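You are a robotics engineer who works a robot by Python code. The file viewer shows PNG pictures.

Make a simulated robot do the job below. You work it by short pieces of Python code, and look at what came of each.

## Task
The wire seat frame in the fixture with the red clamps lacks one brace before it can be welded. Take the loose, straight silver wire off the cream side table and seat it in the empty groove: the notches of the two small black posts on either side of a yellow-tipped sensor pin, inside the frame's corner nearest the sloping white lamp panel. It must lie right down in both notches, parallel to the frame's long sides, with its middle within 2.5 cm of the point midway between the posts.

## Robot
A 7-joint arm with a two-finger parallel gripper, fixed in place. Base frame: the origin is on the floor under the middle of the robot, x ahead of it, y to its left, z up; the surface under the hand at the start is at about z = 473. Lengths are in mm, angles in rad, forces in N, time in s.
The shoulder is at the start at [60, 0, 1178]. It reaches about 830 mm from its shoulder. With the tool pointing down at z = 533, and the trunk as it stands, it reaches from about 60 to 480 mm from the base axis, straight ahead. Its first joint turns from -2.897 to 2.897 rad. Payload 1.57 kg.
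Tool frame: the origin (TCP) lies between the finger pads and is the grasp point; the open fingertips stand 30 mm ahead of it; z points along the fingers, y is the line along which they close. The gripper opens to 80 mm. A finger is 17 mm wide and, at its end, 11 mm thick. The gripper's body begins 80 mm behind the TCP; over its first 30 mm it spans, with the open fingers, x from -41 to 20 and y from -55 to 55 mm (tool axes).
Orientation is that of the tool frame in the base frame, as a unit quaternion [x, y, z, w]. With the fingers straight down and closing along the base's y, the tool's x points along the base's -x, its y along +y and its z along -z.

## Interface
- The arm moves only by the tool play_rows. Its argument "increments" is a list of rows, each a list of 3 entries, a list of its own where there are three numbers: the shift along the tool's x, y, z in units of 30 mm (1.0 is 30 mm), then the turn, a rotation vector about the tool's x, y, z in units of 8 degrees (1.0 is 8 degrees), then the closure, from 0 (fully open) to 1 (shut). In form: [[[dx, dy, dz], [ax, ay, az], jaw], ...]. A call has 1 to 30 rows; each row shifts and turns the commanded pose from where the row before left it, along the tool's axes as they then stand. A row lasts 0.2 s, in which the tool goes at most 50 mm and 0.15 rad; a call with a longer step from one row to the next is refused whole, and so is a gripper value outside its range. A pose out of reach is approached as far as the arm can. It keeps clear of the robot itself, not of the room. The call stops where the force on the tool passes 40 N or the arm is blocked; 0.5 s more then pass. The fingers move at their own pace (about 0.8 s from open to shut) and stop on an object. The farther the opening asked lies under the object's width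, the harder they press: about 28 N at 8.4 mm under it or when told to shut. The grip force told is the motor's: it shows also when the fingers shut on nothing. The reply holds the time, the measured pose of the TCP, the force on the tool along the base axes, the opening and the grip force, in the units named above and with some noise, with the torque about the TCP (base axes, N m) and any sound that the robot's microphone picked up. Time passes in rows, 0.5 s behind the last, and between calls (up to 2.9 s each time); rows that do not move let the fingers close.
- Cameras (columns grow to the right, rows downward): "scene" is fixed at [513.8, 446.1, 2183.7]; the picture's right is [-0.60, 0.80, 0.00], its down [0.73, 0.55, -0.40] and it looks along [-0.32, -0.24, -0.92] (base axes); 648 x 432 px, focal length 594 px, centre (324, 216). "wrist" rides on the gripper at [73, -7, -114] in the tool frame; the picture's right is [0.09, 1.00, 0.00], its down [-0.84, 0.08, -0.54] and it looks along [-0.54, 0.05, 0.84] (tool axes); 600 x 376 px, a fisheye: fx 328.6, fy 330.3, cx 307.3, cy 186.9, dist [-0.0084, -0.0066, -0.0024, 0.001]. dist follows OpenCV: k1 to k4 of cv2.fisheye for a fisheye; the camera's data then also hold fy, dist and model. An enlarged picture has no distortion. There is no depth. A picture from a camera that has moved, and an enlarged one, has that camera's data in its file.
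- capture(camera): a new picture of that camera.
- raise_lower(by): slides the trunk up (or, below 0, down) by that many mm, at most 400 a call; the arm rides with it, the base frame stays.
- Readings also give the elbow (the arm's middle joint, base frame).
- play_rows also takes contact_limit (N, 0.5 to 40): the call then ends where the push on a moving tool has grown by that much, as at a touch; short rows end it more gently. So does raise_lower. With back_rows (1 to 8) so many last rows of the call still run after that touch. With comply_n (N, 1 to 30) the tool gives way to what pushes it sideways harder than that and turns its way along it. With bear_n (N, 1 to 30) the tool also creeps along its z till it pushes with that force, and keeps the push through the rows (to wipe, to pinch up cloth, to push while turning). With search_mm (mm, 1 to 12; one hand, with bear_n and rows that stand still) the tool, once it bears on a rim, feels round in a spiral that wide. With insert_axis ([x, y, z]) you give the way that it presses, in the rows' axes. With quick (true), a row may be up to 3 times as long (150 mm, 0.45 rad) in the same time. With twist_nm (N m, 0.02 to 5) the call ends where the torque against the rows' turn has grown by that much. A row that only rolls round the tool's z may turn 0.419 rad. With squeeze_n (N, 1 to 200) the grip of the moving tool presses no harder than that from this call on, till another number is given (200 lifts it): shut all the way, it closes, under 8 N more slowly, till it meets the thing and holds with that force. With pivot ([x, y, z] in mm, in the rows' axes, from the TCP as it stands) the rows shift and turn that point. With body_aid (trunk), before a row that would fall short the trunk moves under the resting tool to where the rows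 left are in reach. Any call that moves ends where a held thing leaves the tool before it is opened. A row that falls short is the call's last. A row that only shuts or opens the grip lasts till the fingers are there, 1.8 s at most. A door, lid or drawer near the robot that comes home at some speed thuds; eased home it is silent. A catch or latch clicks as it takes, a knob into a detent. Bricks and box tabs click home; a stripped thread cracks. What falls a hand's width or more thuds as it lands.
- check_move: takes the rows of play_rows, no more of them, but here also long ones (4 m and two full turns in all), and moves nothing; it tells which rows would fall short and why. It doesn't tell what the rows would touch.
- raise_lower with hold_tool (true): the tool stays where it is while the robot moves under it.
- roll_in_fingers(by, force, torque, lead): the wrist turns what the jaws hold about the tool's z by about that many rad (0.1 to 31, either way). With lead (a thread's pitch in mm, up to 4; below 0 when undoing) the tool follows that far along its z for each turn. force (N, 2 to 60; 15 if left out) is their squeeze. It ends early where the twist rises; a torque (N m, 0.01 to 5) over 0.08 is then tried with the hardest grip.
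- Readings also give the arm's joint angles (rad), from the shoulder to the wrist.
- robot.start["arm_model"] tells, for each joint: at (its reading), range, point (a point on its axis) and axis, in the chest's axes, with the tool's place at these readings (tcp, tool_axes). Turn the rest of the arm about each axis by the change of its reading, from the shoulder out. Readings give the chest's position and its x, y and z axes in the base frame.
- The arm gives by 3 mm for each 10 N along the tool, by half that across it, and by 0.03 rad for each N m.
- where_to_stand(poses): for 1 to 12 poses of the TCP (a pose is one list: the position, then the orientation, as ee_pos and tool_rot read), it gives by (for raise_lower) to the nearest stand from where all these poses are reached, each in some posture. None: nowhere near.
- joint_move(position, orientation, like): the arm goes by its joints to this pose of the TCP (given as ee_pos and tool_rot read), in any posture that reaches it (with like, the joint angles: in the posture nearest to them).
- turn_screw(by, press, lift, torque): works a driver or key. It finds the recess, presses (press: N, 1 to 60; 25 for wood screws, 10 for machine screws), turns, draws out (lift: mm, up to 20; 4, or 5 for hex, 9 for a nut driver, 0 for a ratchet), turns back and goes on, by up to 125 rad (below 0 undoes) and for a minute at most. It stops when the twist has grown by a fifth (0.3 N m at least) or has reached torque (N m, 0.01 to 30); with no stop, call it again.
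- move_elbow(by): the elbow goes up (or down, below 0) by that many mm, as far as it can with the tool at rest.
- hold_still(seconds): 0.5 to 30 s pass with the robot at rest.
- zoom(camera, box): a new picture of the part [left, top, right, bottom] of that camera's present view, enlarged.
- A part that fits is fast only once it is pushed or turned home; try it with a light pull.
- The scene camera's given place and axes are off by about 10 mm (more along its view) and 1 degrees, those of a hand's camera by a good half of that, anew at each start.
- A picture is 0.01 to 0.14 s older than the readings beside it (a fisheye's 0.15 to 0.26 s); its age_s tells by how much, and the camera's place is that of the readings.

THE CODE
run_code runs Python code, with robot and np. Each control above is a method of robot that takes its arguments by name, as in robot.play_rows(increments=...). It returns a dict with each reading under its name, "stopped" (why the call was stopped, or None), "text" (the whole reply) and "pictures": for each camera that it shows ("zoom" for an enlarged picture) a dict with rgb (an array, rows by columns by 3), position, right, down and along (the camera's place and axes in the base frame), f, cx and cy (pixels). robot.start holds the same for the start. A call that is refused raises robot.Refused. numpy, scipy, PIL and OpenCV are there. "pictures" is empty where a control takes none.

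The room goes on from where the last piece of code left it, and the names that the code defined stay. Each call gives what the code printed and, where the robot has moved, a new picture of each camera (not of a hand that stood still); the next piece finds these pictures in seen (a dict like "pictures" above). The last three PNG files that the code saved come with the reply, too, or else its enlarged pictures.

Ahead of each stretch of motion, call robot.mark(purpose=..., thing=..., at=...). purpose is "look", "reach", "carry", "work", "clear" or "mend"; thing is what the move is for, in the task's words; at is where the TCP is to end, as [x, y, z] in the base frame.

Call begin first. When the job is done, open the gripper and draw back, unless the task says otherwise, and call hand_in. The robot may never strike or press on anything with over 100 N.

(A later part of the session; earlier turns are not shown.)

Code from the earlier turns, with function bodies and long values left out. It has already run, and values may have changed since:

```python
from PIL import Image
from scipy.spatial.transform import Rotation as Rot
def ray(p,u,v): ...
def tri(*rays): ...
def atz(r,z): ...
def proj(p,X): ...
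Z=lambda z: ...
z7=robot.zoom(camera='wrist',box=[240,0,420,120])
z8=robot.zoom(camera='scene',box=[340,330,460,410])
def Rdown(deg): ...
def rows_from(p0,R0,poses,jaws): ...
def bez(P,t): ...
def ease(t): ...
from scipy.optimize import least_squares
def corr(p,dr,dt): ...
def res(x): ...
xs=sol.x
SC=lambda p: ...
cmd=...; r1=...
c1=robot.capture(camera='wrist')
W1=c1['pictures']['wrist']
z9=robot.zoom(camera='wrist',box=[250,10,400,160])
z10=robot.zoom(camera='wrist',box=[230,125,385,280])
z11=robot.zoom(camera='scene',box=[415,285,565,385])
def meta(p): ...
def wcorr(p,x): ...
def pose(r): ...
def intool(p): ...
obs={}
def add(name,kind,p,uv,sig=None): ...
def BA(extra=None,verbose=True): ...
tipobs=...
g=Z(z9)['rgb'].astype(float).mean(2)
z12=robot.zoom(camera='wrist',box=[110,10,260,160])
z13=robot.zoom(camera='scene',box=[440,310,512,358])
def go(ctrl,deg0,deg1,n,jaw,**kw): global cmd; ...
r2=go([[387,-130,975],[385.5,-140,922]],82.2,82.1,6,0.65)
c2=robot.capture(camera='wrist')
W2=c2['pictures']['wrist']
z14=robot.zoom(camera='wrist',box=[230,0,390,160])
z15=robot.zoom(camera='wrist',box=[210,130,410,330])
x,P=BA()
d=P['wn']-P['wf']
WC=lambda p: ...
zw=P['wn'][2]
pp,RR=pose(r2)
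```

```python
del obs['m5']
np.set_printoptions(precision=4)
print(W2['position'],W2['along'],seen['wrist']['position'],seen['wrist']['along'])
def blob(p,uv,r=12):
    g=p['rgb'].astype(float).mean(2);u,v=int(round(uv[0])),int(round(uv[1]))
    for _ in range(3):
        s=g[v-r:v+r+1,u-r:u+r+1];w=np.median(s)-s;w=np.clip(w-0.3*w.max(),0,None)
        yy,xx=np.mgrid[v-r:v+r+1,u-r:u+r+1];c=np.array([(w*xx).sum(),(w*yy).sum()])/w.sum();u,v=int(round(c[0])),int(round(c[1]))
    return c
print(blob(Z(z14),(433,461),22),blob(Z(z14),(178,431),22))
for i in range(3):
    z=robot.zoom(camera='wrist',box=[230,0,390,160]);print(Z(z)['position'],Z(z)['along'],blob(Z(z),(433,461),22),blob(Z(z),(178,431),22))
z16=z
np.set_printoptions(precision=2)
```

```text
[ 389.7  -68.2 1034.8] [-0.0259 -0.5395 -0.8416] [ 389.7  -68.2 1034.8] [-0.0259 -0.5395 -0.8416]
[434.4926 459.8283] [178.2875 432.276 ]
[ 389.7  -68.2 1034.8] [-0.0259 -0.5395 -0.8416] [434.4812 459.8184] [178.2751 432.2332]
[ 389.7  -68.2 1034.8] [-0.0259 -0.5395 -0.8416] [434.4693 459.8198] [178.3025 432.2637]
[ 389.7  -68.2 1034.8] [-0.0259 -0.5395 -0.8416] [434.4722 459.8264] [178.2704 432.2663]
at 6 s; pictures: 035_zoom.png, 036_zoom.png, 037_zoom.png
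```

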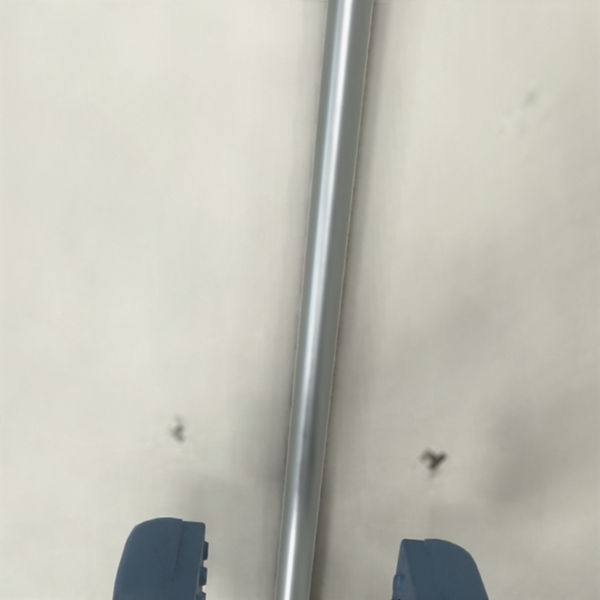

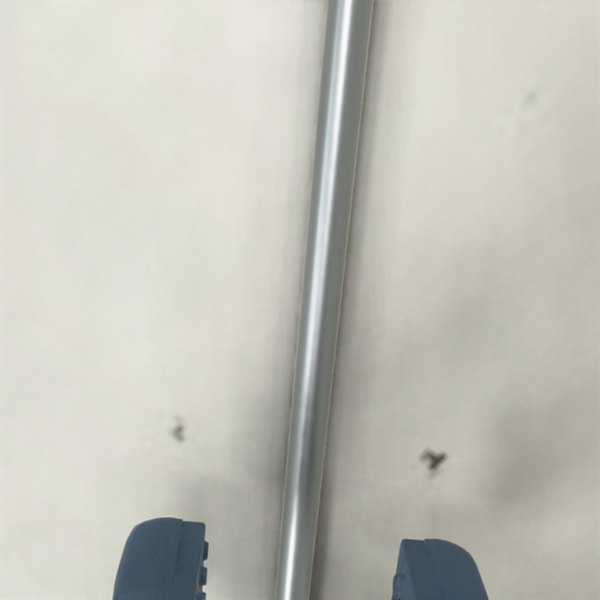

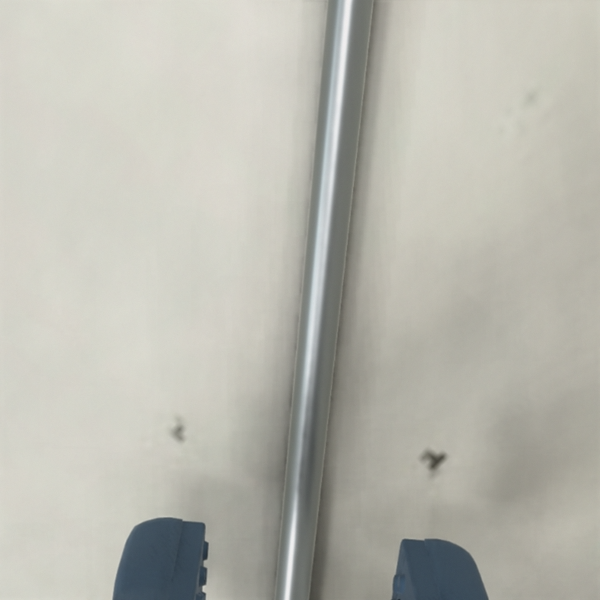

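```python
for i in range(2):
    h=robot.hold_still(seconds=0.5);z=robot.zoom(camera='wrist',box=[230,0,390,160])
    pp,RR=pose(h)
    print(h['t'],h['ee_pos'],h['tool_rot'],h['chest position'],Z(z)['position'],Z(z)['along'].tolist(),RR.inv().apply(Z(z)['position']-pp),blob(Z(z),(433,461),22),blob(Z(z),(178,431),22))
z16=z
```

```text
6.7 [384.7, -139.6, 921.9] [0.755, 0.656, 0.001, 0.0] [0.2, -0.1, 1178.4] [ 389.7  -68.1 1034.7] [-0.0253, -0.54, -0.8413] [  71.67   -4.89 -112.7 ] [432.4  463.05] [176.01 435.64]
7.2 [384.7, -139.6, 921.9] [0.755, 0.656, 0.001, 0.0] [0.2, -0.1, 1178.4] [ 389.7  -68.1 1034.7] [-0.0254, -0.5399, -0.8413] [  71.67   -4.89 -112.7 ] [433.4  463.02] [176.99 435.67]
at 7 s; pictures: scene, wrist, 039_zoom.png, 041_zoom.png
```

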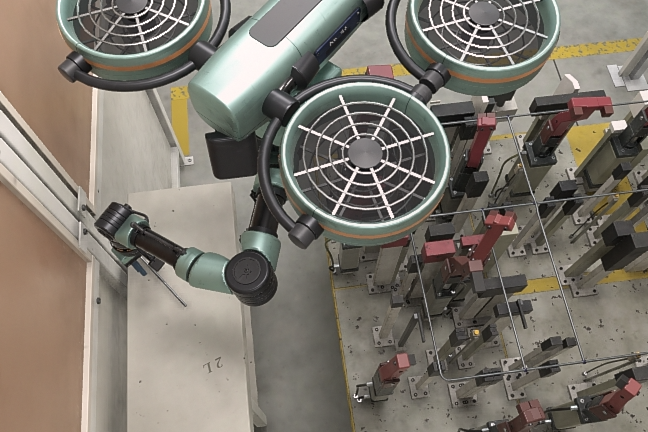

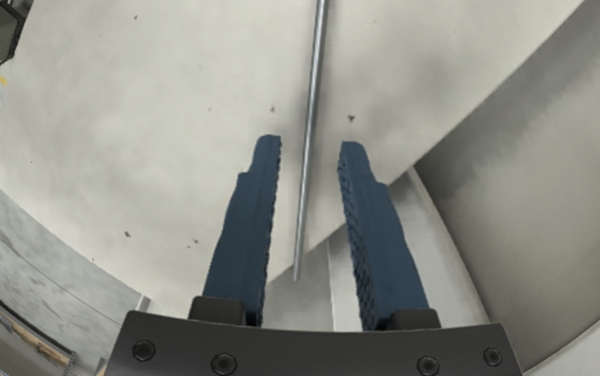

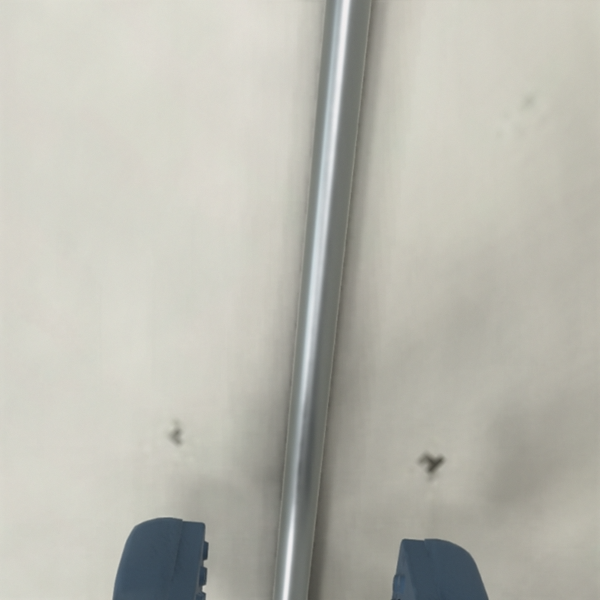

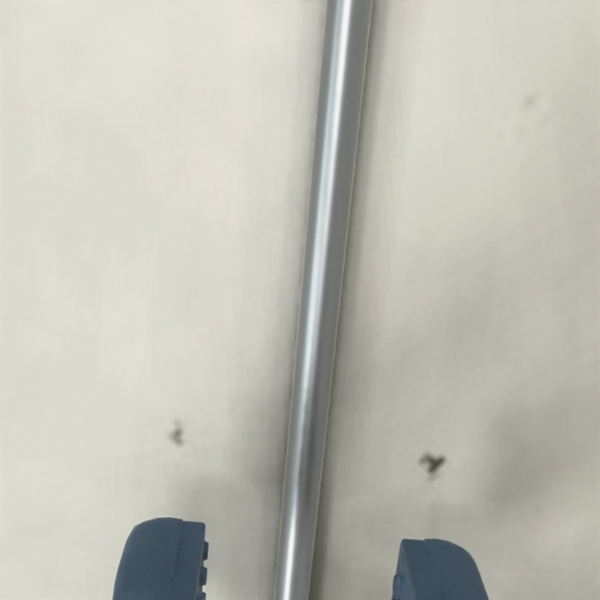

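```python
W2=seen['wrist']
for n in ('m1','m2','m3','wf'): obs[n].pop()
z17=robot.zoom(camera='wrist',box=[210,130,410,330])
add('m1','w',Z(z16),blob(Z(z16),(433,461),22));add('m2','w',Z(z16),blob(Z(z16),(178,431),22));add('m3','w',W2,blob(W2,(136.5,17),5));add('wf','w',Z(z17),(261.5,420))
obs['m1'][2]=('w',meta(Z(z10)),blob(Z(z10),(364,148),18),obs['m1'][2][3])
add('m5','w',W1,blob(W1,(171,234),5));add('m5','w',W2,blob(W2,(127,234),5))
def vkey(p): return tuple(np.round(p['position'],1))
def BA(extra=None,verbose=True,show=None):
    nm=list(obs);views=sorted({vkey(p) for n in nm for k,p,uv,s in obs[n] if k=='w'});nv=len(views);o=13+6*nv
    X0=[tri(*[ray(SC(p) if k=='s' else p,*uv) for k,p,uv,s in obs[n]])[0] for n in nm]
    def cam(x,k,p):
        if k=='s': return corr(p,x[:3],x[3:6])
        q=wcorr(p,x[6:12])
        if vkey(p) in views:
            i=13+6*views.index(vkey(p));q=corr(q,x[i:i+3],x[i+3:i+6])
        return q
    def res(x):
        r=list(x[:3]/0.012)+list(x[3:6]/10)+list(x[6:9]/0.007)+list(x[9:12]/4)+list(x[13:o]/np.tile([.001]*3+[.6]*3,nv))
        P={n:x[o+3*i:o+3+3*i] for i,n in enumerate(nm)}
        for n in nm:
            for k,p,uv,s in obs[n]: r+=list((proj(cam(x,k,p),P[n])-uv)/s)
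        for p,uv,sg in tipobs: r+=list((proj(wcorr(p,x[6:12]),[7.5,sg*x[12],30])-uv)/np.array([2,12]))
        r.append((x[12]-16.8)/0.7)
        zs=np.array([P[n][2] for n in nm if n[0]=='m']+[P['wn'][2]-3,P['wf'][2]-3]);r+=list((zs-zs.mean())/0.3)
        zs=np.array([P[n][2] for n in nm if n[0]=='b']);r+=list((zs-zs.mean())/1)
        r+=list((proj(corr(Z(z8),x[:3],x[3:6]),[230.2,485.3,1122.2])-np.array([503,178]))/10)
        if extra: r+=extra(P)
        return np.array(r)
    sol=least_squares(res,np.r_[xs,np.zeros(6),16.8,np.zeros(6*nv),np.ravel(X0)],x_scale=np.r_[[.01]*3,[10]*3,[.01]*3,[10]*3,1,([.002]*3+[1]*3)*nv,[10]*3*len(nm)],loss='soft_l1',max_nfev=30,ftol=1e-5)
    x=sol.x;P={n:x[o+3*i:o+3+3*i] for i,n in enumerate(nm)}
    sd=np.sqrt(np.diag(np.linalg.inv(sol.jac.T@sol.jac)))
    if verbose:
        print('scene',np.degrees(x[:3]),x[3:6],'wrist',np.degrees(x[6:9]),x[9:12],x[12],'cost',sol.cost, 'max',np.abs(sol.fun).max())
        for i,n in enumerate(nm): print(n,P[n],sd[o+3*i:o+3+3*i],[np.round((proj(cam(x,k,p),P[n])-uv)/s,1).tolist() for k,p,uv,s in obs[n]])
    return x,P,(lambda k,p:cam(x,k,p))
x,P,CAM=BA()
d=P['wn']-P['wf'];print((P['wn']+P['wf'])/2,np.linalg.norm(d),np.degrees(np.arctan2(d[1],d[0])))
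def totool(p,X):
    q=CAM('w',p);t=wcorr(intool(p),x[6:12]);c=np.array([q['right'],q['down'],q['along']])@(np.array(X)-q['position'])
    return t['position']+np.c_[t['right'],t['down'],t['along']]@c
print(totool(W2,P['wn']),totool(W2,P['wf']),totool(W2,(P['wn']+P['wf'])/2))
```

```text
scene [-0.44  0.69  0.22] [-8.19  4.87  4.68] wrist [0.02 0.28 0.34] [-2.21  1.21 -2.35] 17.143263069532665 cost 7.634986572736857 max 1.6836579181110631
b1 [141.55 489.79 479.03] [ 2.9   1.88 15.14] [[0.2, -0.1], [-0.1, 0.1]]
b2 [170.23 518.13 479.1 ] [ 2.94  2.15 15.11] [[-0.4, 0.1], [0.3, -0.2]]
b3 [ 88.52 588.82 479.08] [ 3.42  3.13 15.16] [[0.2, 0.1], [-0.2, -0.0]]
b4 [120.78 621.51 479.03] [ 3.35  3.49 15.12] [[-0.1, -0.1], [0.1, 0.1]]
c1 [221.34 423.84 957.74] [1.65 0.8  5.3 ] [[0.3, 0.2], [-0.2, -0.0]]
c2 [223.99 459.59 952.15] [1.79 0.94 5.37] [[-0.6, -0.2], [0.4, -0.0]]
c3 [240.45 444.55 953.52] [1.81 0.84 5.04] [[0.4, 0.2], [-0.2, 0.0]]
wf [ 370.55 -254.88  872.68] [1.07 2.25 3.71] [[-0.7, -0.4], [0.7, 0.1], [-0.1, 0.2], [-0.3, 0.1]]
wn [402.39 -20.57 872.55] [0.74 1.62 3.71] [[0.3, 0.2], [-0.7, 0.7], [-0.1, -0.2]]
m1 [ 409.24 -133.02  869.69] [0.76 1.91 3.71] [[-0.1, -0.0], [0.5, 0.0], [0.1, -0.0], [-0.2, 0.2]]
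m2 [ 366.9  -125.89  869.59] [0.75 1.76 3.71] [[0.1, 0.2], [-0.5, 0.2], [0.0, -0.1]]
m3 [297.11 -64.03 869.7 ] [0.76 1.37 3.69] [[0.4, 0.1], [-0.3, -0.6], [0.5, -0.5], [0.1, 0.2]]
m4 [459.2  -27.63 869.64] [0.84 1.82 3.71] [[0.0, -0.0], [-0.0, -0.1]]
m5 [ 244.07 -209.98  869.64] [1.32 1.81 3.71] [[-0.0, 0.0], [0.0, -0.0]]
[ 386.47 -137.72  872.62] 236.46878097140177 82.26185031812064
[122.87  -1.01  48.26] [-113.57    0.71   48.27] [ 4.65 -0.15 48.27]
at 7 s; pictures: 043_zoom.png
```

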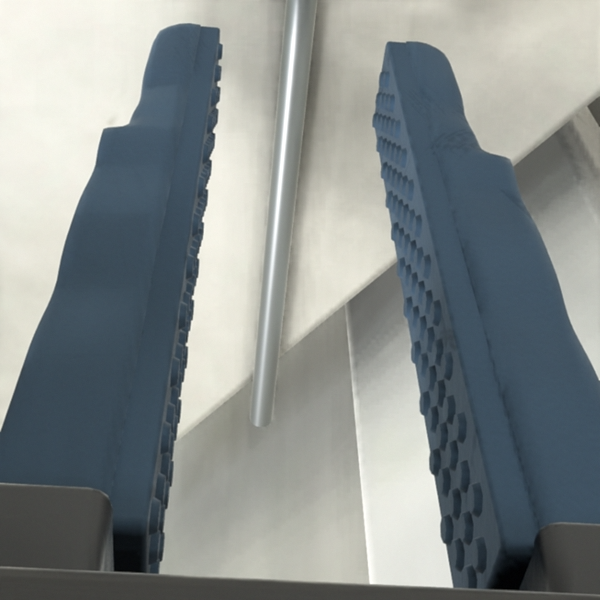

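```python
robot.mark(purpose='reach',thing='loose silver wire',at=[386,-136.5,900])
rows=[[[1.2/30,0,4.8/30],[0,0,0],0.65]]*3+[[[0,0,2/30],[0,0,0],0.65]]+[[[0,0,0.8/30],[0,0,0],0.65]]*14
r3=robot.play_rows(increments=rows,contact_limit=2.5);print(r3['text'])
z18=robot.zoom(camera='wrist',box=[250,80,370,200])
```

```text
t: 10.5
ee_pos: [385.1, -136.4, 900.4]
tool_rot: [0.755, 0.656, 0.001, 0.0]
contact_force: [0.1, 0.1, 1.3]
ft_torque: [0.0, 0.02, -0.01]
opening: 27.8
gripper_force: 0.0
joint angles: [-0.63, 1.585, 1.752, 2.077, -1.492, -1.407, 0.26]
elbow: [320.7, 153.4, 1174.0]
joints allow a turn about the tool's z of: [2.618, -3.316]
trunk travel left (down, up): [-553.0, 437.0]
chest position: [0.2, -0.1, 1178.7]
chest axes: [[1.0, 0.0, 0.0], [0.0, 1.0, 0.0], [0.0, 0.0, 1.0]]
stopped in row 14: the force on the tool changed by as much as was asked; the commanded pose now lies on the row's line, as far along as the tool got
at 10 s; pictures: scene, wrist, 045_zoom.png
```

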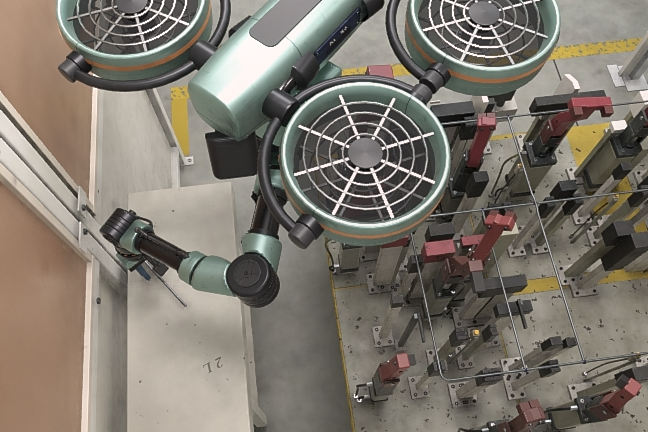

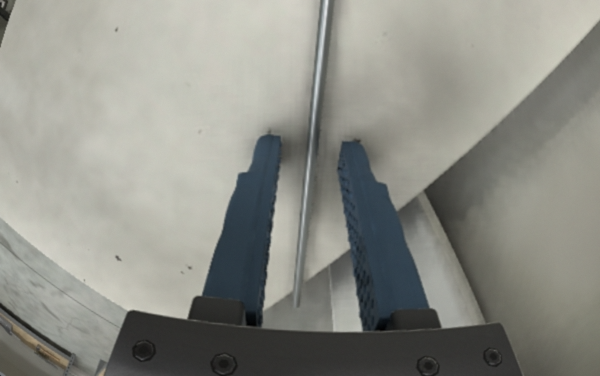

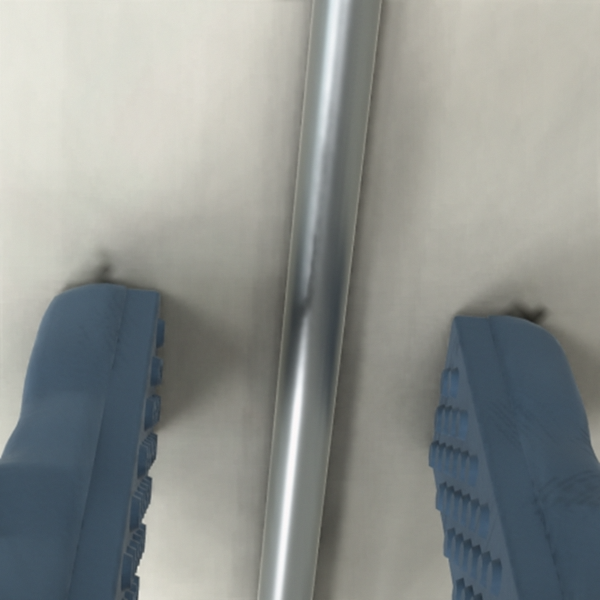

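```python
W3=seen['wrist']
robot.mark(purpose='reach',thing='loose silver wire',at=[385.1,-136.4,901])
rows=[[[0,0,-0.6/30],[0,0,0],0.75],[[0,0,0],[0,0,0],0.85],[[0,0,0],[0,0,0],1.0],[[0,0,0],[0,0,0],1.0]]
r4=robot.play_rows(increments=rows);print(r4['text'])
z19=robot.zoom(camera='wrist',box=[250,80,370,200])
```

```text
t: 11.8
ee_pos: [385.5, -136.2, 902.6]
tool_rot: [0.755, 0.656, 0.001, 0.0]
contact_force: [0.3, 0.1, 0.7]
mean force: [-0.08, -0.09, 0.19]
ft_torque: [0.01, 0.04, 0.04]
opening: 4.9
gripper_force: 28.1
joint angles: [-0.632, 1.587, 1.749, 2.079, -1.494, -1.408, 0.258]
elbow: [320.7, 153.4, 1174.0]
joints allow a turn about the tool's z of: [2.618, -3.316]
trunk travel left (down, up): [-553.0, 437.0]
chest position: [0.2, -0.1, 1178.7]
chest axes: [[1.0, 0.0, 0.0], [0.0, 1.0, 0.0], [0.0, 0.0, 1.0]]
at 12 s; pictures: scene, wrist, 048_zoom.png
```

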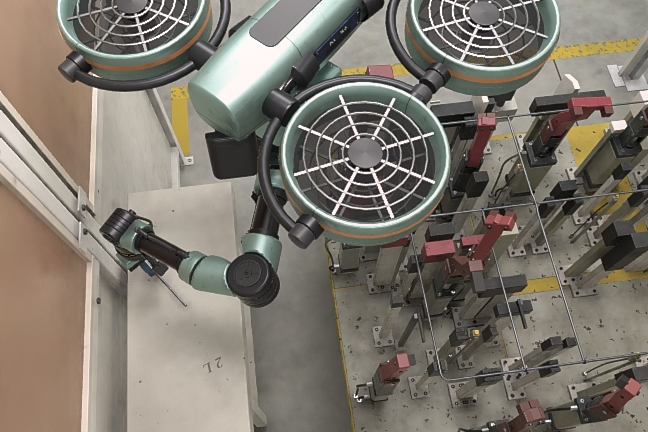

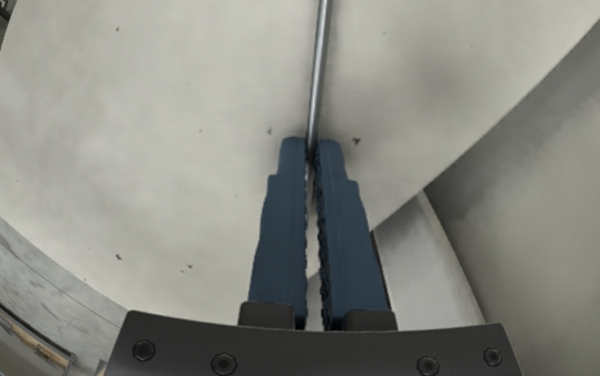

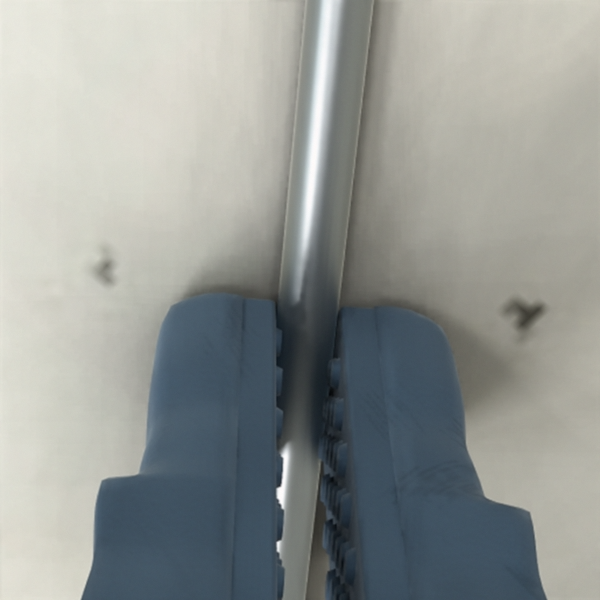

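```python
W4=seen['wrist'];print(W3['position'],W4['position'],[ (blob(W3,q,5),blob(W4,q,5)) for q in [(117,259),(189,268),(116,29)]])
add('m1','w',Z(z19),blob(Z(z19),(523,314),30));add('m2','w',Z(z19),blob(Z(z19),(105,267),30));add('m3','w',W4,blob(W4,(116,29),5));add('m5','w',W4,blob(W4,(117,259),5))
for nm,p,q in [('p1',(78,335),(369,98)),('p2',(85,372),(395,139)),('p3',(124,327),(423,53)),('p4',(132,365),(448,96))]:
    add(nm,'s',Z(z11),p);add(nm,'w',Z(z7),q)
ex=lambda P:[(P['m1'][2]-870.5)/1.0]+[(P['p%d'%i][2]-P['p1'][2])/0.5 for i in (2,3,4)]
x,P,CAM=BA(ex)
zt=P['p1'][2]
c=CAM('s',Z(z13))
for zz in (zt,zt+6):
    A=np.mean([atz(ray(c,*q),zz) for q in [(137,168),(216,159),(238,261),(157,272)]],0);B=np.mean([atz(ray(c,*q),zz) for q in [(445,127),(502,120),(527,221),(468,229)]],0)
    print(A,B,(A+B)/2,np.linalg.norm(A-B),np.degrees(np.arctan2(*(B-A)[[1,0]])))
c=CAM('s',Z(z11));a_,b_=atz(ray(c,160,411),zt),atz(ray(c,645,345),zt);print(a_,b_,np.degrees(np.arctan2(*(b_-a_)[[1,0]])))
print(atz(ray(c,79,232),zt),atz(ray(c,428,188),zt))
z20=robot.zoom(camera='scene',box=[380,195,560,315])
```

```text
[ 389.   -63.9 1013.8] [ 388.7  -63.  1014. ] [(array([117.52, 257.73]), array([117.97, 256.73])), (array([189.35, 267.37]), array([189.65, 266.14])), (array([115.97,  29.42]), array([117.06,  28.98]))]
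scene [-0.43  0.7   0.24] [-8.5   4.79  3.85] wrist [0.02 0.29 0.33] [-2.25  1.34 -2.7 ] 17.179717936292732 cost 11.073691839464088 max 2.515992093097814
b1 [141.46 489.78 480.72] [ 2.68  1.81 14.17] [[0.1, -0.1], [-0.0, 0.1]]
b2 [170.08 518.08 480.79] [ 2.68  2.08 14.14] [[-0.5, 0.1], [0.3, -0.2]]
b3 [ 88.48 588.64 480.78] [ 3.17  3.   14.2 ] [[0.2, 0.1], [-0.2, -0.0]]
b4 [120.68 621.3  480.72] [ 3.06  3.36 14.15] [[-0.1, -0.1], [0.1, 0.1]]
c1 [221.18 423.88 958.52] [1.41 0.77 4.46] [[0.3, 0.2], [-0.2, -0.0]]
c2 [223.81 459.59 952.93] [1.52 0.91 4.59] [[-0.6, -0.2], [0.4, -0.0]]
c3 [240.26 444.56 954.29] [1.56 0.82 4.21] [[0.4, 0.2], [-0.2, 0.0]]
wf [ 370.39 -253.86  873.43] [0.8  1.41 1.04] [[-0.7, -0.4], [0.7, 0.1], [-0.2, 0.1], [-0.3, 0.2]]
wn [402.14 -19.93 873.3 ] [0.58 1.06 1.05] [[0.2, 0.2], [-0.7, 0.7], [-0.1, -0.2]]
m1 [ 408.99 -132.18  870.44] [0.55 1.11 0.96] [[-0.1, -0.0], [0.5, 0.0], [0.0, -0.1], [-0.1, -0.0], [-0.0, 0.2]]
m2 [ 366.69 -125.11  870.34] [0.53 1.04 1.04] [[0.2, 0.2], [-0.5, 0.1], [-0.1, -0.2], [0.1, 0.0]]
m3 [297.   -63.34 870.46] [0.61 0.86 1.04] [[0.4, 0.1], [-0.3, -0.6], [0.4, -0.5], [-0.0, -0.0], [0.2, 0.2]]
m4 [458.87 -26.96 870.39] [0.63 1.19 1.04] [[0.0, -0.0], [-0.1, -0.1]]
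m5 [ 244.15 -209.13  870.4 ] [0.98 1.16 1.04] [[0.1, 0.1], [0.0, 0.1], [-0.1, -0.2]]
p1 [146.25 497.25 791.81] [1.79 1.42 7.21] [[-0.6, -0.7], [0.6, 0.2]]
p2 [160.09 511.11 791.77] [1.81 1.52 7.21] [[-0.2, -0.8], [0.4, 0.3]]
p3 [128.46 516.26 791.86] [1.9  1.61 7.22] [[0.5, 1.1], [-0.6, -0.3]]
p4 [142.38 530.16 791.85] [1.89 1.7  7.21] [[0.4, 0.5], [-0.4, -0.1]]
[ 50.24 513.41 791.81] [ -6.88 570.28 791.81] [ 21.68 541.85 791.81] 80.60338402502859 135.12687827060847
[ 52.2  513.14 797.81] [ -4.68 569.77 797.81] [ 23.76 541.46 797.81] 80.2568867528094 135.12687827060853
[153.54 554.34 791.81] [-33.96 742.71 791.81] 134.86837824605865
[ 99.48 467.97 791.81] [-37.67 607.32 791.81]
at 12 s; pictures: 050_zoom.png
```

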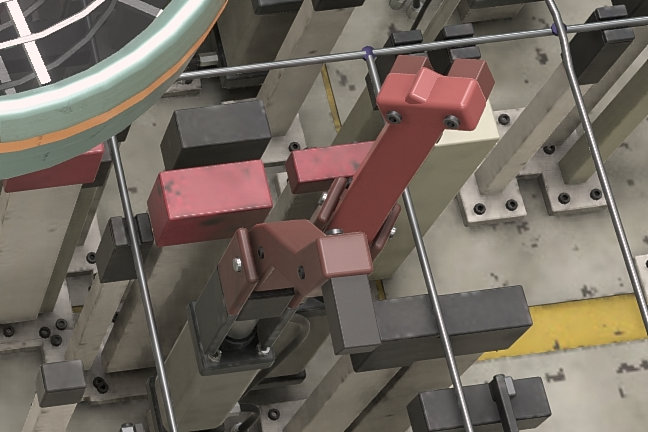

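```python
pv=tri(ray(CAM('s',Z(z8)),259,168),ray(CAM('w',Z(z7)),165,268));print(pv)
c=CAM('s',Z(z20));u=np.array([np.cos(np.radians(135)),np.sin(np.radians(135)),0])
for zp in (pv[0][2],pv[0][2]+30):
    b=atz(ray(c,358,214),zp);o,d=ray(c,435,88);t=((b-o)@u)/(d@u);print(b,o+t*d)
    b=atz(ray(c,275,265),zp);o,d=ray(c,345,255);t=((b-o)@u)/(d@u);print(b,o+t*d)
cmd=(np.array([386.0,-136.4,901.0]),Rdown(82.1))
from scipy.interpolate import PchipInterpolator as PC
def path(way,degs,n):
    way=np.array(way,float);s=np.r_[0,np.cumsum(np.linalg.norm(np.diff(way,axis=0),axis=1))];s/=s[-1]
    f=PC(s,np.c_[way,degs]);out=[]
    v=np.minimum(1,np.minimum(np.arange(1,n+1)/4.5,np.arange(n,0,-1)/4.5));T=np.cumsum(v)/v.sum()
    return [(f(t)[:3],Rdown(f(t)[3])) for t in T]
poses=path([cmd[0],[385,-132,950],[375,-50,1010],[325,160,1045],[205,400,1055],[105,510,1040],[55,538,990]],[82.1,82.1,87,103,124,133,135],26)
rows=rows_from(*cmd,poses,1.0)
print(max(np.linalg.norm(r[0])*30 for r in rows))
print(robot.check_move(increments=rows+rows_from(*poses[-1],[([23,541,900],Rdown(135)),([23,541,805],Rdown(135))],1.0))['text'])
```

```text
(array([215.26, 414.53, 828.59]), [0.6807400872882066, 0.6807400872881277])
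[-131.86  444.14  828.59] [-136.17  439.84 1025.54]
[-66.62 418.91 828.59] [-33.18 452.34 981.13]
[-117.8   444.29  858.59] [-122.01  440.08 1051.19]
[-53.99 419.61 858.59] [ -21.3   452.31 1007.76]
43.65628768505595
every row is in reach
at 12 s; pictures: scene, wrist
```

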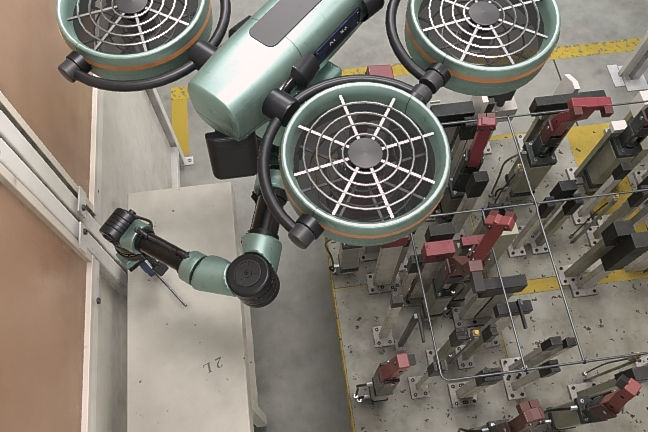

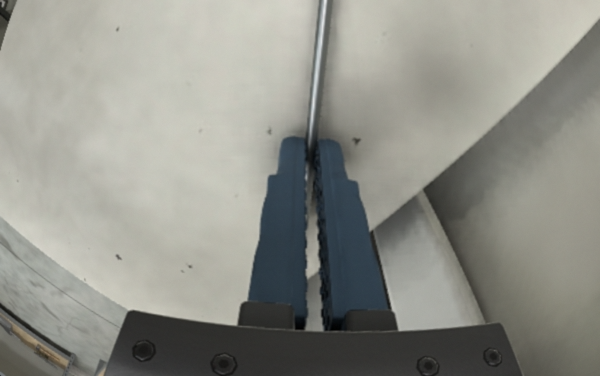

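```python
z21=robot.zoom(camera='wrist',box=[230,0,390,160])
robot.mark(purpose='carry',thing='loose silver wire',at=[23,541,822])
r5=robot.play_rows(increments=rows);print(r5['text']);cmd=poses[-1]
z22=robot.zoom(camera='wrist',box=[230,0,390,160]);print(meta(Z(z22)))
```

```text
t: 17.4
ee_pos: [54.9, 538.8, 989.0]
tool_rot: [0.383, 0.924, 0.0, 0.0]
contact_force: [0.1, -0.1, -0.7]
ft_torque: [-0.01, 0.02, -0.02]
opening: 4.9
gripper_force: 27.9
joint angles: [-2.147, 1.595, 1.482, 1.131, -1.555, -1.662, 1.799]
elbow: [-74.2, 268.3, 1187.6]
joints allow a turn about the tool's z of: [1.047, -4.712]
trunk travel left (down, up): [-553.0, 437.0]
chest position: [0.2, -0.0, 1178.8]
chest axes: [[1.0, 0.0, 0.0], [0.0, 1.0, -0.0001], [0.0, 0.0001, 1.0]]
{'position': array([  -2.7,  585.1, 1102.2]), 'right': array([ 0.64,  0.77, -0.  ]), 'down': array([ 0.65, -0.54,  0.54]), 'along': array([ 0.42, -0.35, -0.84]), 'f': 1046.8, 'cx': 289.3, 'cy': 685.4, 'age_s': 0.215}
at 17 s; pictures: scene, wrist, 053_zoom.png, 055_zoom.png
```

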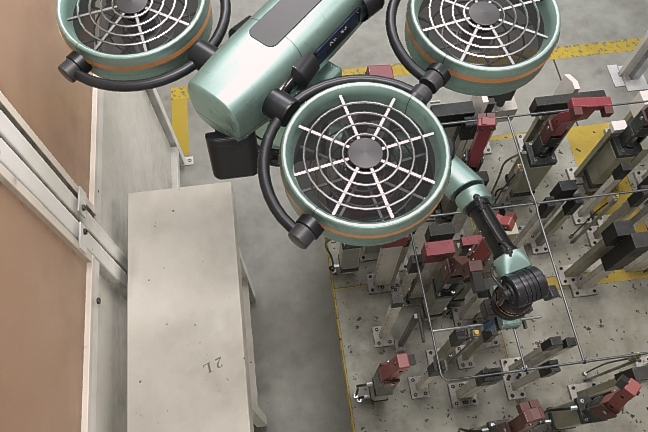

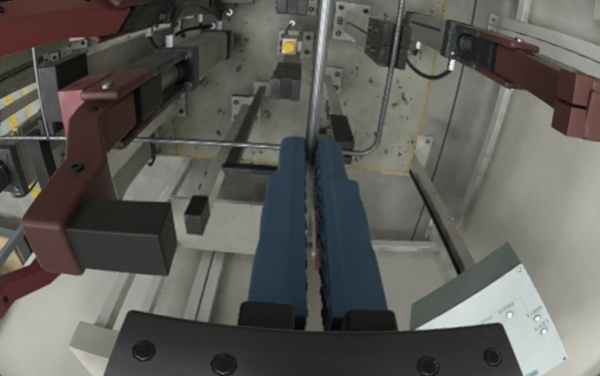

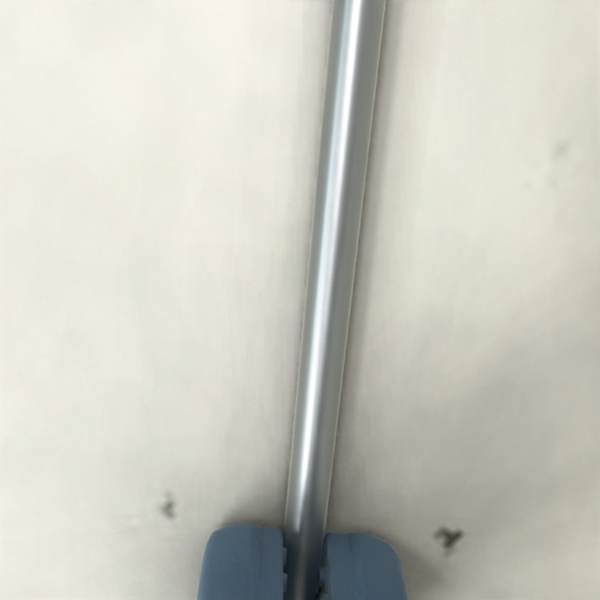

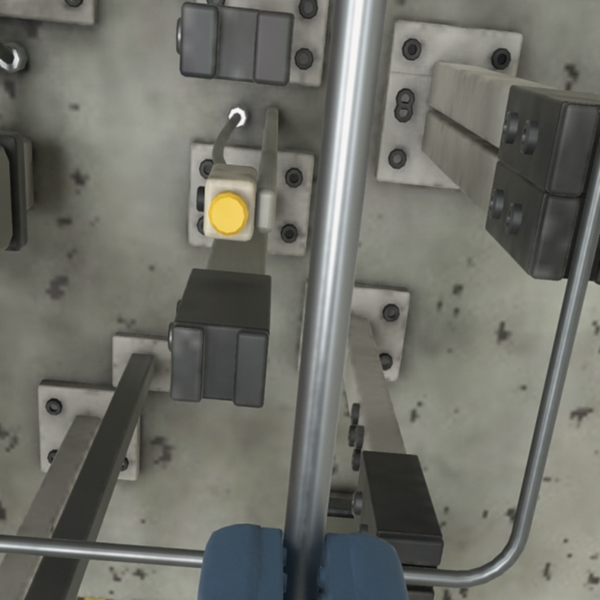

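```python
h5=robot.hold_still(seconds=0.5)
W5=robot.capture(camera='wrist')['pictures']['wrist']
z23=robot.zoom(camera='wrist',box=[235,0,345,110])
z24=robot.zoom(camera='wrist',box=[10,60,240,290])
z25=robot.zoom(camera='scene',box=[425,230,560,350])
for z in (z23,z24,z25): print(meta(Z(z)))
```

```text
{'position': array([  -2.3,  584.8, 1102.5]), 'right': array([ 0.64,  0.77, -0.  ]), 'down': array([ 0.65, -0.54,  0.54]), 'along': array([ 0.42, -0.35, -0.84]), 'f': 1450.3, 'cx': 388.9, 'cy': 943.9, 'age_s': 0.223}
{'position': array([  -2.3,  584.8, 1102.5]), 'right': array([ 0.64,  0.77, -0.  ]), 'down': array([ 0.65, -0.54,  0.54]), 'along': array([ 0.42, -0.35, -0.84]), 'f': 490.5, 'cx': 701.7, 'cy': 331.7, 'age_s': 0.223}
{'position': array([ 513.8,  446.1, 2183.7]), 'right': array([-0.6,  0.8,  0. ]), 'down': array([ 0.73,  0.55, -0.4 ]), 'along': array([-0.32, -0.24, -0.92]), 'f': 2136.4, 'cx': -282.6, 'cy': -50.4, 'age_s': 0.096}
at 18 s; pictures: scene, wrist, 059_zoom.png, 060_zoom.png, 061_zoom.png
```

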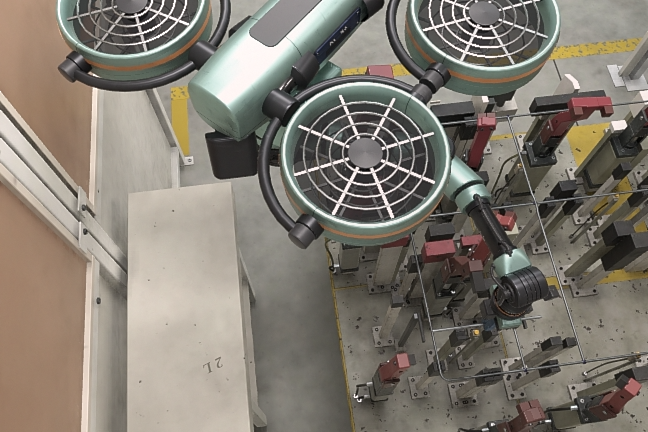

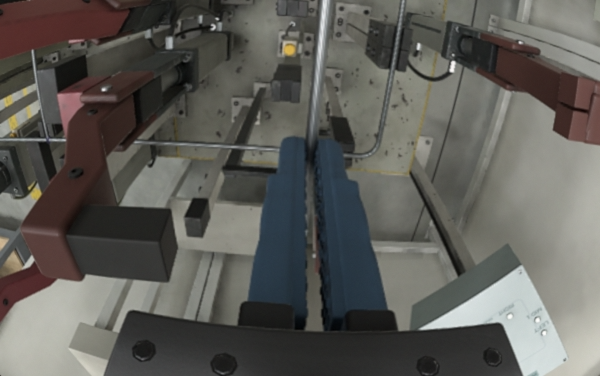

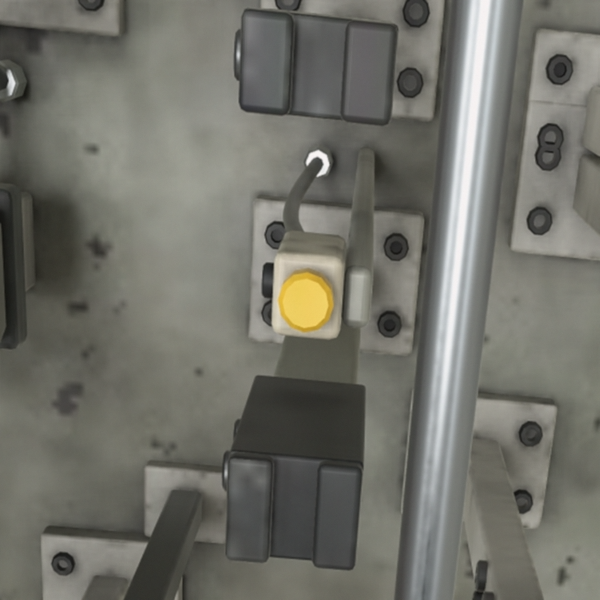

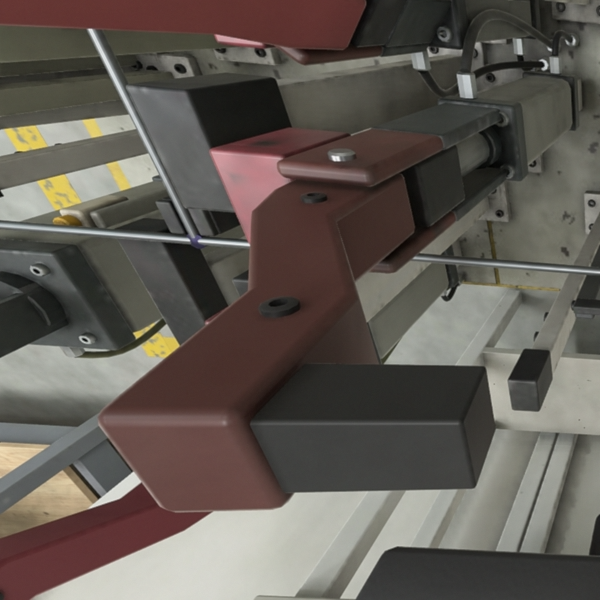

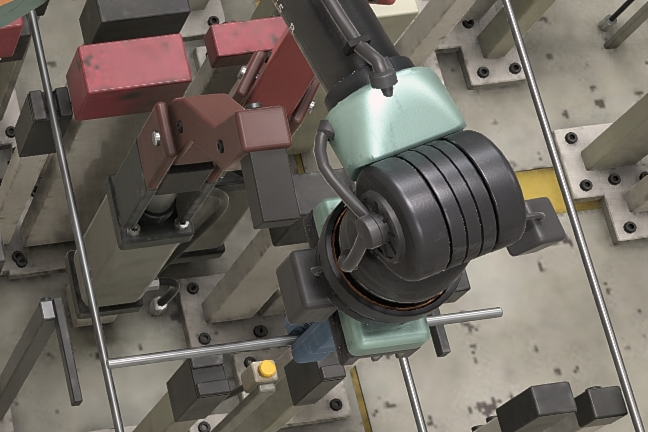

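```python
for nm,p,q in [('A1',(139,168),(227,559)),('A2',(217,159),(230,454)),('A3',(237,258),(362,463)),('A4',(159,268),(355,569)),('B1',(448,127),(240,110)),('B2',(503,120),(243,10)),('B3',(527,219),(397,24)),('B4',(471,226),(389,125)),('pin',(331,200),(307,302))]:
    add(nm,'s',Z(z13),p);add(nm,'w',Z(z23),q)
for nm,p,q in [('k1',(345,347),(476,488)),('k2',(380,342),(463,420)),('k3',(325,277),(283,505)),('k4',(370,272),(236,415)),('k5',(364,231),(102,415))]:
    add(nm,'s',Z(z20),p,2);add(nm,'w',Z(z24),q,3)
ex=lambda P:[(P['m1'][2]-870.5)/1.0]+[(P['p%d'%i][2]-P['p1'][2])/0.5 for i in (2,3,4)]+[(P[k][2]-P['A1'][2])/0.4 for k in ('A2','A3','A4','B1','B2','B3','B4')]
x,P,CAM=BA(ex)
A=np.mean([P['A%d'%i] for i in (1,2,3,4)],0);B=np.mean([P['B%d'%i] for i in (1,2,3,4)],0);M=(A+B)/2
print(A,B,M,np.linalg.norm(A-B),np.degrees(np.arctan2(*(B-A)[[1,0]])))
for k in ('k1','k2','k3','k4','k5','pin'): print(k,Rdown(135).inv().apply(P[k]-M))
c=CAM('s',Z(z25));e1,e2=atz(ray(c,110,362),961.5),atz(ray(c,502,312),961.5);print(e1,e2,(e1+e2)/2,np.linalg.norm(e1-e2),np.degrees(np.arctan2(*(e2-e1)[[1,0]])))
```

```text
scene [-0.48  0.81  0.26] [-6.09  6.12  3.09] wrist [0.03 0.29 0.34] [-2.27  1.37 -2.73] 17.183581981183647 cost 14.407213098677081 max 2.531047370480874
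b1 [141.55 489.37 485.66] [ 2.31  1.38 10.41] [[0.3, -0.1], [-0.2, 0.1]]
b2 [170.03 517.54 485.72] [ 2.17  1.56 10.39] [[-0.3, 0.1], [0.2, -0.2]]
b3 [ 88.84 587.75 485.72] [ 2.86  2.07 10.43] [[0.1, 0.2], [-0.2, -0.1]]
b4 [120.88 620.27 485.65] [ 2.65  2.36 10.4 ] [[-0.2, -0.2], [0.2, 0.1]]
c1 [221.21 423.9  958.46] [0.89 0.71 3.34] [[0.2, 0.2], [-0.1, -0.0]]
c2 [223.84 459.62 952.9 ] [0.94 0.78 3.43] [[-0.7, -0.2], [0.4, -0.0]]
c3 [240.29 444.59 954.25] [0.93 0.74 3.15] [[0.3, 0.2], [-0.2, 0.0]]
wf [ 370.38 -253.9   873.42] [0.73 1.29 1.02] [[-0.6, -0.4], [0.7, 0.1], [-0.1, 0.1], [-0.3, 0.2]]
wn [402.15 -19.92 873.29] [0.56 0.98 1.03] [[0.2, 0.1], [-0.7, 0.7], [-0.1, -0.2]]
m1 [ 408.99 -132.19  870.44] [0.54 1.02 0.95] [[-0.1, -0.1], [0.5, 0.0], [0.1, -0.1], [-0.1, -0.0], [-0.0, 0.2]]
m2 [ 366.68 -125.13  870.34] [0.52 0.97 1.02] [[0.2, 0.2], [-0.5, 0.1], [-0.1, -0.2], [0.1, 0.0]]
m3 [296.99 -63.34 870.46] [0.6  0.82 1.02] [[0.4, 0.2], [-0.3, -0.6], [0.4, -0.5], [-0.0, 0.0], [0.2, 0.2]]
m4 [458.89 -26.97 870.39] [0.62 1.08 1.02] [[0.0, -0.0], [-0.0, -0.1]]
m5 [ 244.12 -209.13  870.39] [0.91 1.1  1.03] [[0.1, 0.1], [0.0, 0.1], [-0.1, -0.2]]
p1 [146.27 497.09 793.19] [1.55 1.02 5.36] [[-0.5, -0.7], [0.5, 0.2]]
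p2 [160.08 510.92 793.14] [1.48 1.09 5.36] [[-0.2, -0.8], [0.4, 0.3]]
p3 [128.53 516.06 793.24] [1.72 1.13 5.37] [[0.5, 1.1], [-0.6, -0.3]]
p4 [142.41 529.93 793.22] [1.63 1.18 5.36] [[0.4, 0.5], [-0.4, -0.1]]
A1 [ 50.58 495.74 801.7 ] [0.98 0.93 2.4 ] [[-0.8, -0.0], [0.1, -0.3]]
A2 [ 35.22 511.08 801.68] [0.98 0.87 2.41] [[0.1, -0.6], [0.2, 0.1]]
A3 [ 53.93 530.41 801.63] [1.02 0.9  2.42] [[1.5, -0.0], [-0.1, 0.4]]
A4 [ 69.7  514.96 801.7 ] [1.01 0.89 2.4 ] [[0.2, 0.5], [-0.3, 0.0]]
B1 [ -8.32 554.38 801.72] [1.07 0.83 2.43] [[-0.8, -0.3], [0.2, -0.2]]
B2 [-19.14 565.18 801.7 ] [1.11 0.82 2.44] [[-0.3, -0.4], [0.2, -0.1]]
B3 [ -0.22 584.55 801.68] [1.09 0.86 2.43] [[0.5, 0.1], [-0.1, 0.1]]
B4 [ 10.8  573.53 801.72] [1.06 0.85 2.43] [[-0.1, 0.3], [-0.1, -0.0]]
pin [ 24.33 541.23 794.49] [1.02 0.87 3.22] [[-0.0, -0.0], [0.0, -0.0]]
k1 [  34.65  481.33 1026.76] [1.01 1.19 1.69] [[-0.0, 0.3], [-0.2, -0.0]]
k2 [  19.92  495.75 1025.34] [0.99 1.2  1.79] [[-0.0, 0.7], [-0.3, -0.0]]
k3 [   7.4   450.16 1032.15] [0.96 1.33 1.59] [[0.1, -0.4], [0.2, 0.0]]
k4 [ -11.6   468.89 1031.27] [0.98 1.4  1.69] [[0.3, -0.7], [0.2, 0.1]]
k5 [ -28.01  453.52 1034.02] [1.02 1.44 1.61] [[-0.3, 0.5], [-0.2, -0.1]]
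[ 52.36 513.05 801.68] [ -4.22 569.41 801.71] [ 24.07 541.23 801.69] 79.86142516124573 135.1069919358645
k1 [ -49.84  -34.87 -225.07]
k2 [ -29.22  -35.09 -223.65]
k3 [ -52.61  -76.19 -230.46]
k4 [ -25.93  -76.38 -229.57]
k5 [ -25.19  -98.85 -232.33]
pin [-0.18  0.18  7.2 ]
[134.78 456.21 961.5 ] [-29.53 622.27 961.5 ] [ 52.62 539.24 961.5 ] 233.61101626487797 134.69473010229595
at 18 s; pictures: none, as the robot has not moved
```

```python
RG=Rdown(135.05);loc=lambda X:RG.inv().apply(np.array(X)-M)*[1,1,-1]
c=CAM('s',Z(z11));w=CAM('w',W5)
def lineplane(sr,w,q1,q2):
    o,d1=ray(w,*q1);_,d2=ray(w,*q2);n=np.cross(d1,d2);o2,d=sr;return o2+d*((o-o2)@n)/(d@n)
print('left bar',loc(lineplane(ray(c,38,240),w,(228,167),(275,171))),'frame side',loc(lineplane(ray(c,79,232),w,(200,144),(275,148.5))))
print('right bar',loc(atz(ray(c,473,186),795)),'cross wire',loc(atz(ray(c,428,188),792)))
print('tall clamp',lineplane(ray(CAM('s',Z(z20)),385,122),CAM('w',Z(z24)),(10,27),(340,50)))
RT=RG*Rot.from_rotvec([np.radians(8),0,0]);zT=RT.apply([0,0,1.])
G=np.array([M[0],M[1],798.5])+RG.apply([-1.0,0,0])
seat=G-27.3*zT;pre=seat-50*zT;print(seat,pre)
n=9;poses=[]
for i in range(n):
    t=ease((i+1)/n);s=min(1,t/0.5);s=s*s*(3-2*s)*0.5+0.5*(1-(1-s)**2)
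    top=seat-zT*((cmd[0][2]-seat[2])/-zT[2]);line=top*(1-t)+pre*t
    poses.append((line+(cmd[0]-top)*(1-s),RG*Rot.from_rotvec([np.radians(8*s),0,0])))
blk=np.array([P['k2']+a*(P['k1']-P['k2'])+b*RG.apply([0,-62,0])+[0,0,-cc] for a in np.linspace(0,1,5) for b in np.linspace(0,1,10) for cc in np.linspace(-5,25,7)])
def clear(p,R):
    L=R.inv().apply(blk-p);lo=np.array([-45,-55,-156]);hi=np.array([40,55,-80])
    return np.linalg.norm(np.maximum(0,np.maximum(lo-L,L-hi)),axis=1).min()
print([round(clear(*q)) for q in poses],clear(seat,RT))
rows=rows_from(*cmd,poses,1.0)
print(robot.check_move(increments=rows+rows_from(*poses[-1],[(seat-[0,0,5],RT)],1.0))['text'])
```

```text
left bar [-129.57    3.89   -2.42] frame side [-105.35    1.41   -8.2 ]
right bar [114.26   5.55  -6.69] cross wire [90.51  2.75 -9.69]
tall clamp [-134.22  426.14  958.5 ]
[ 27.46 543.21 825.53] [ 32.38 548.14 875.05]
[31, 22, 13, 11, 9, 8, 8, 8, 8] 14.088036124591715
every row is in reach
at 18 s; pictures: scene, wrist
```

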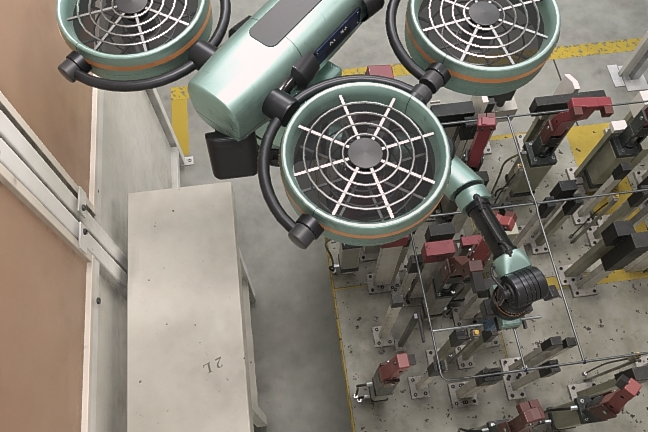

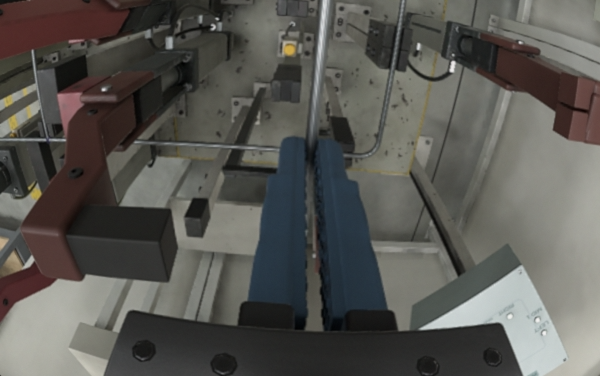

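```python
z26=robot.zoom(camera='wrist',box=[200,115,300,215])
z27=robot.zoom(camera='scene',box=[400,305,472,353])
Image.fromarray(Z(z26)['rgb']).save('a.png');Image.fromarray(Z(z27)['rgb']).save('b.png')
Image.fromarray(Z(z11)['rgb'][40:240,320:540]).resize((880,800),Image.LANCZOS).save('c.png')
print(meta(Z(z26)),meta(Z(z27)))
```

```text
{'position': array([  -2.3,  584.8, 1102.5]), 'right': array([ 0.64,  0.77, -0.  ]), 'down': array([ 0.65, -0.54,  0.54]), 'along': array([ 0.42, -0.35, -0.84]), 'f': 1860.1, 'cx': 641.4, 'cy': 431.5, 'age_s': 0.223} {'position': array([ 513.8,  446.1, 2183.7]), 'right': array([-0.6,  0.8,  0. ]), 'down': array([ 0.73,  0.55, -0.4 ]), 'along': array([-0.32, -0.24, -0.92]), 'f': 5341.1, 'cx': -684.0, 'cy': -801.0, 'age_s': 0.096}
at 18 s; pictures: a.png, b.png, c.png
```

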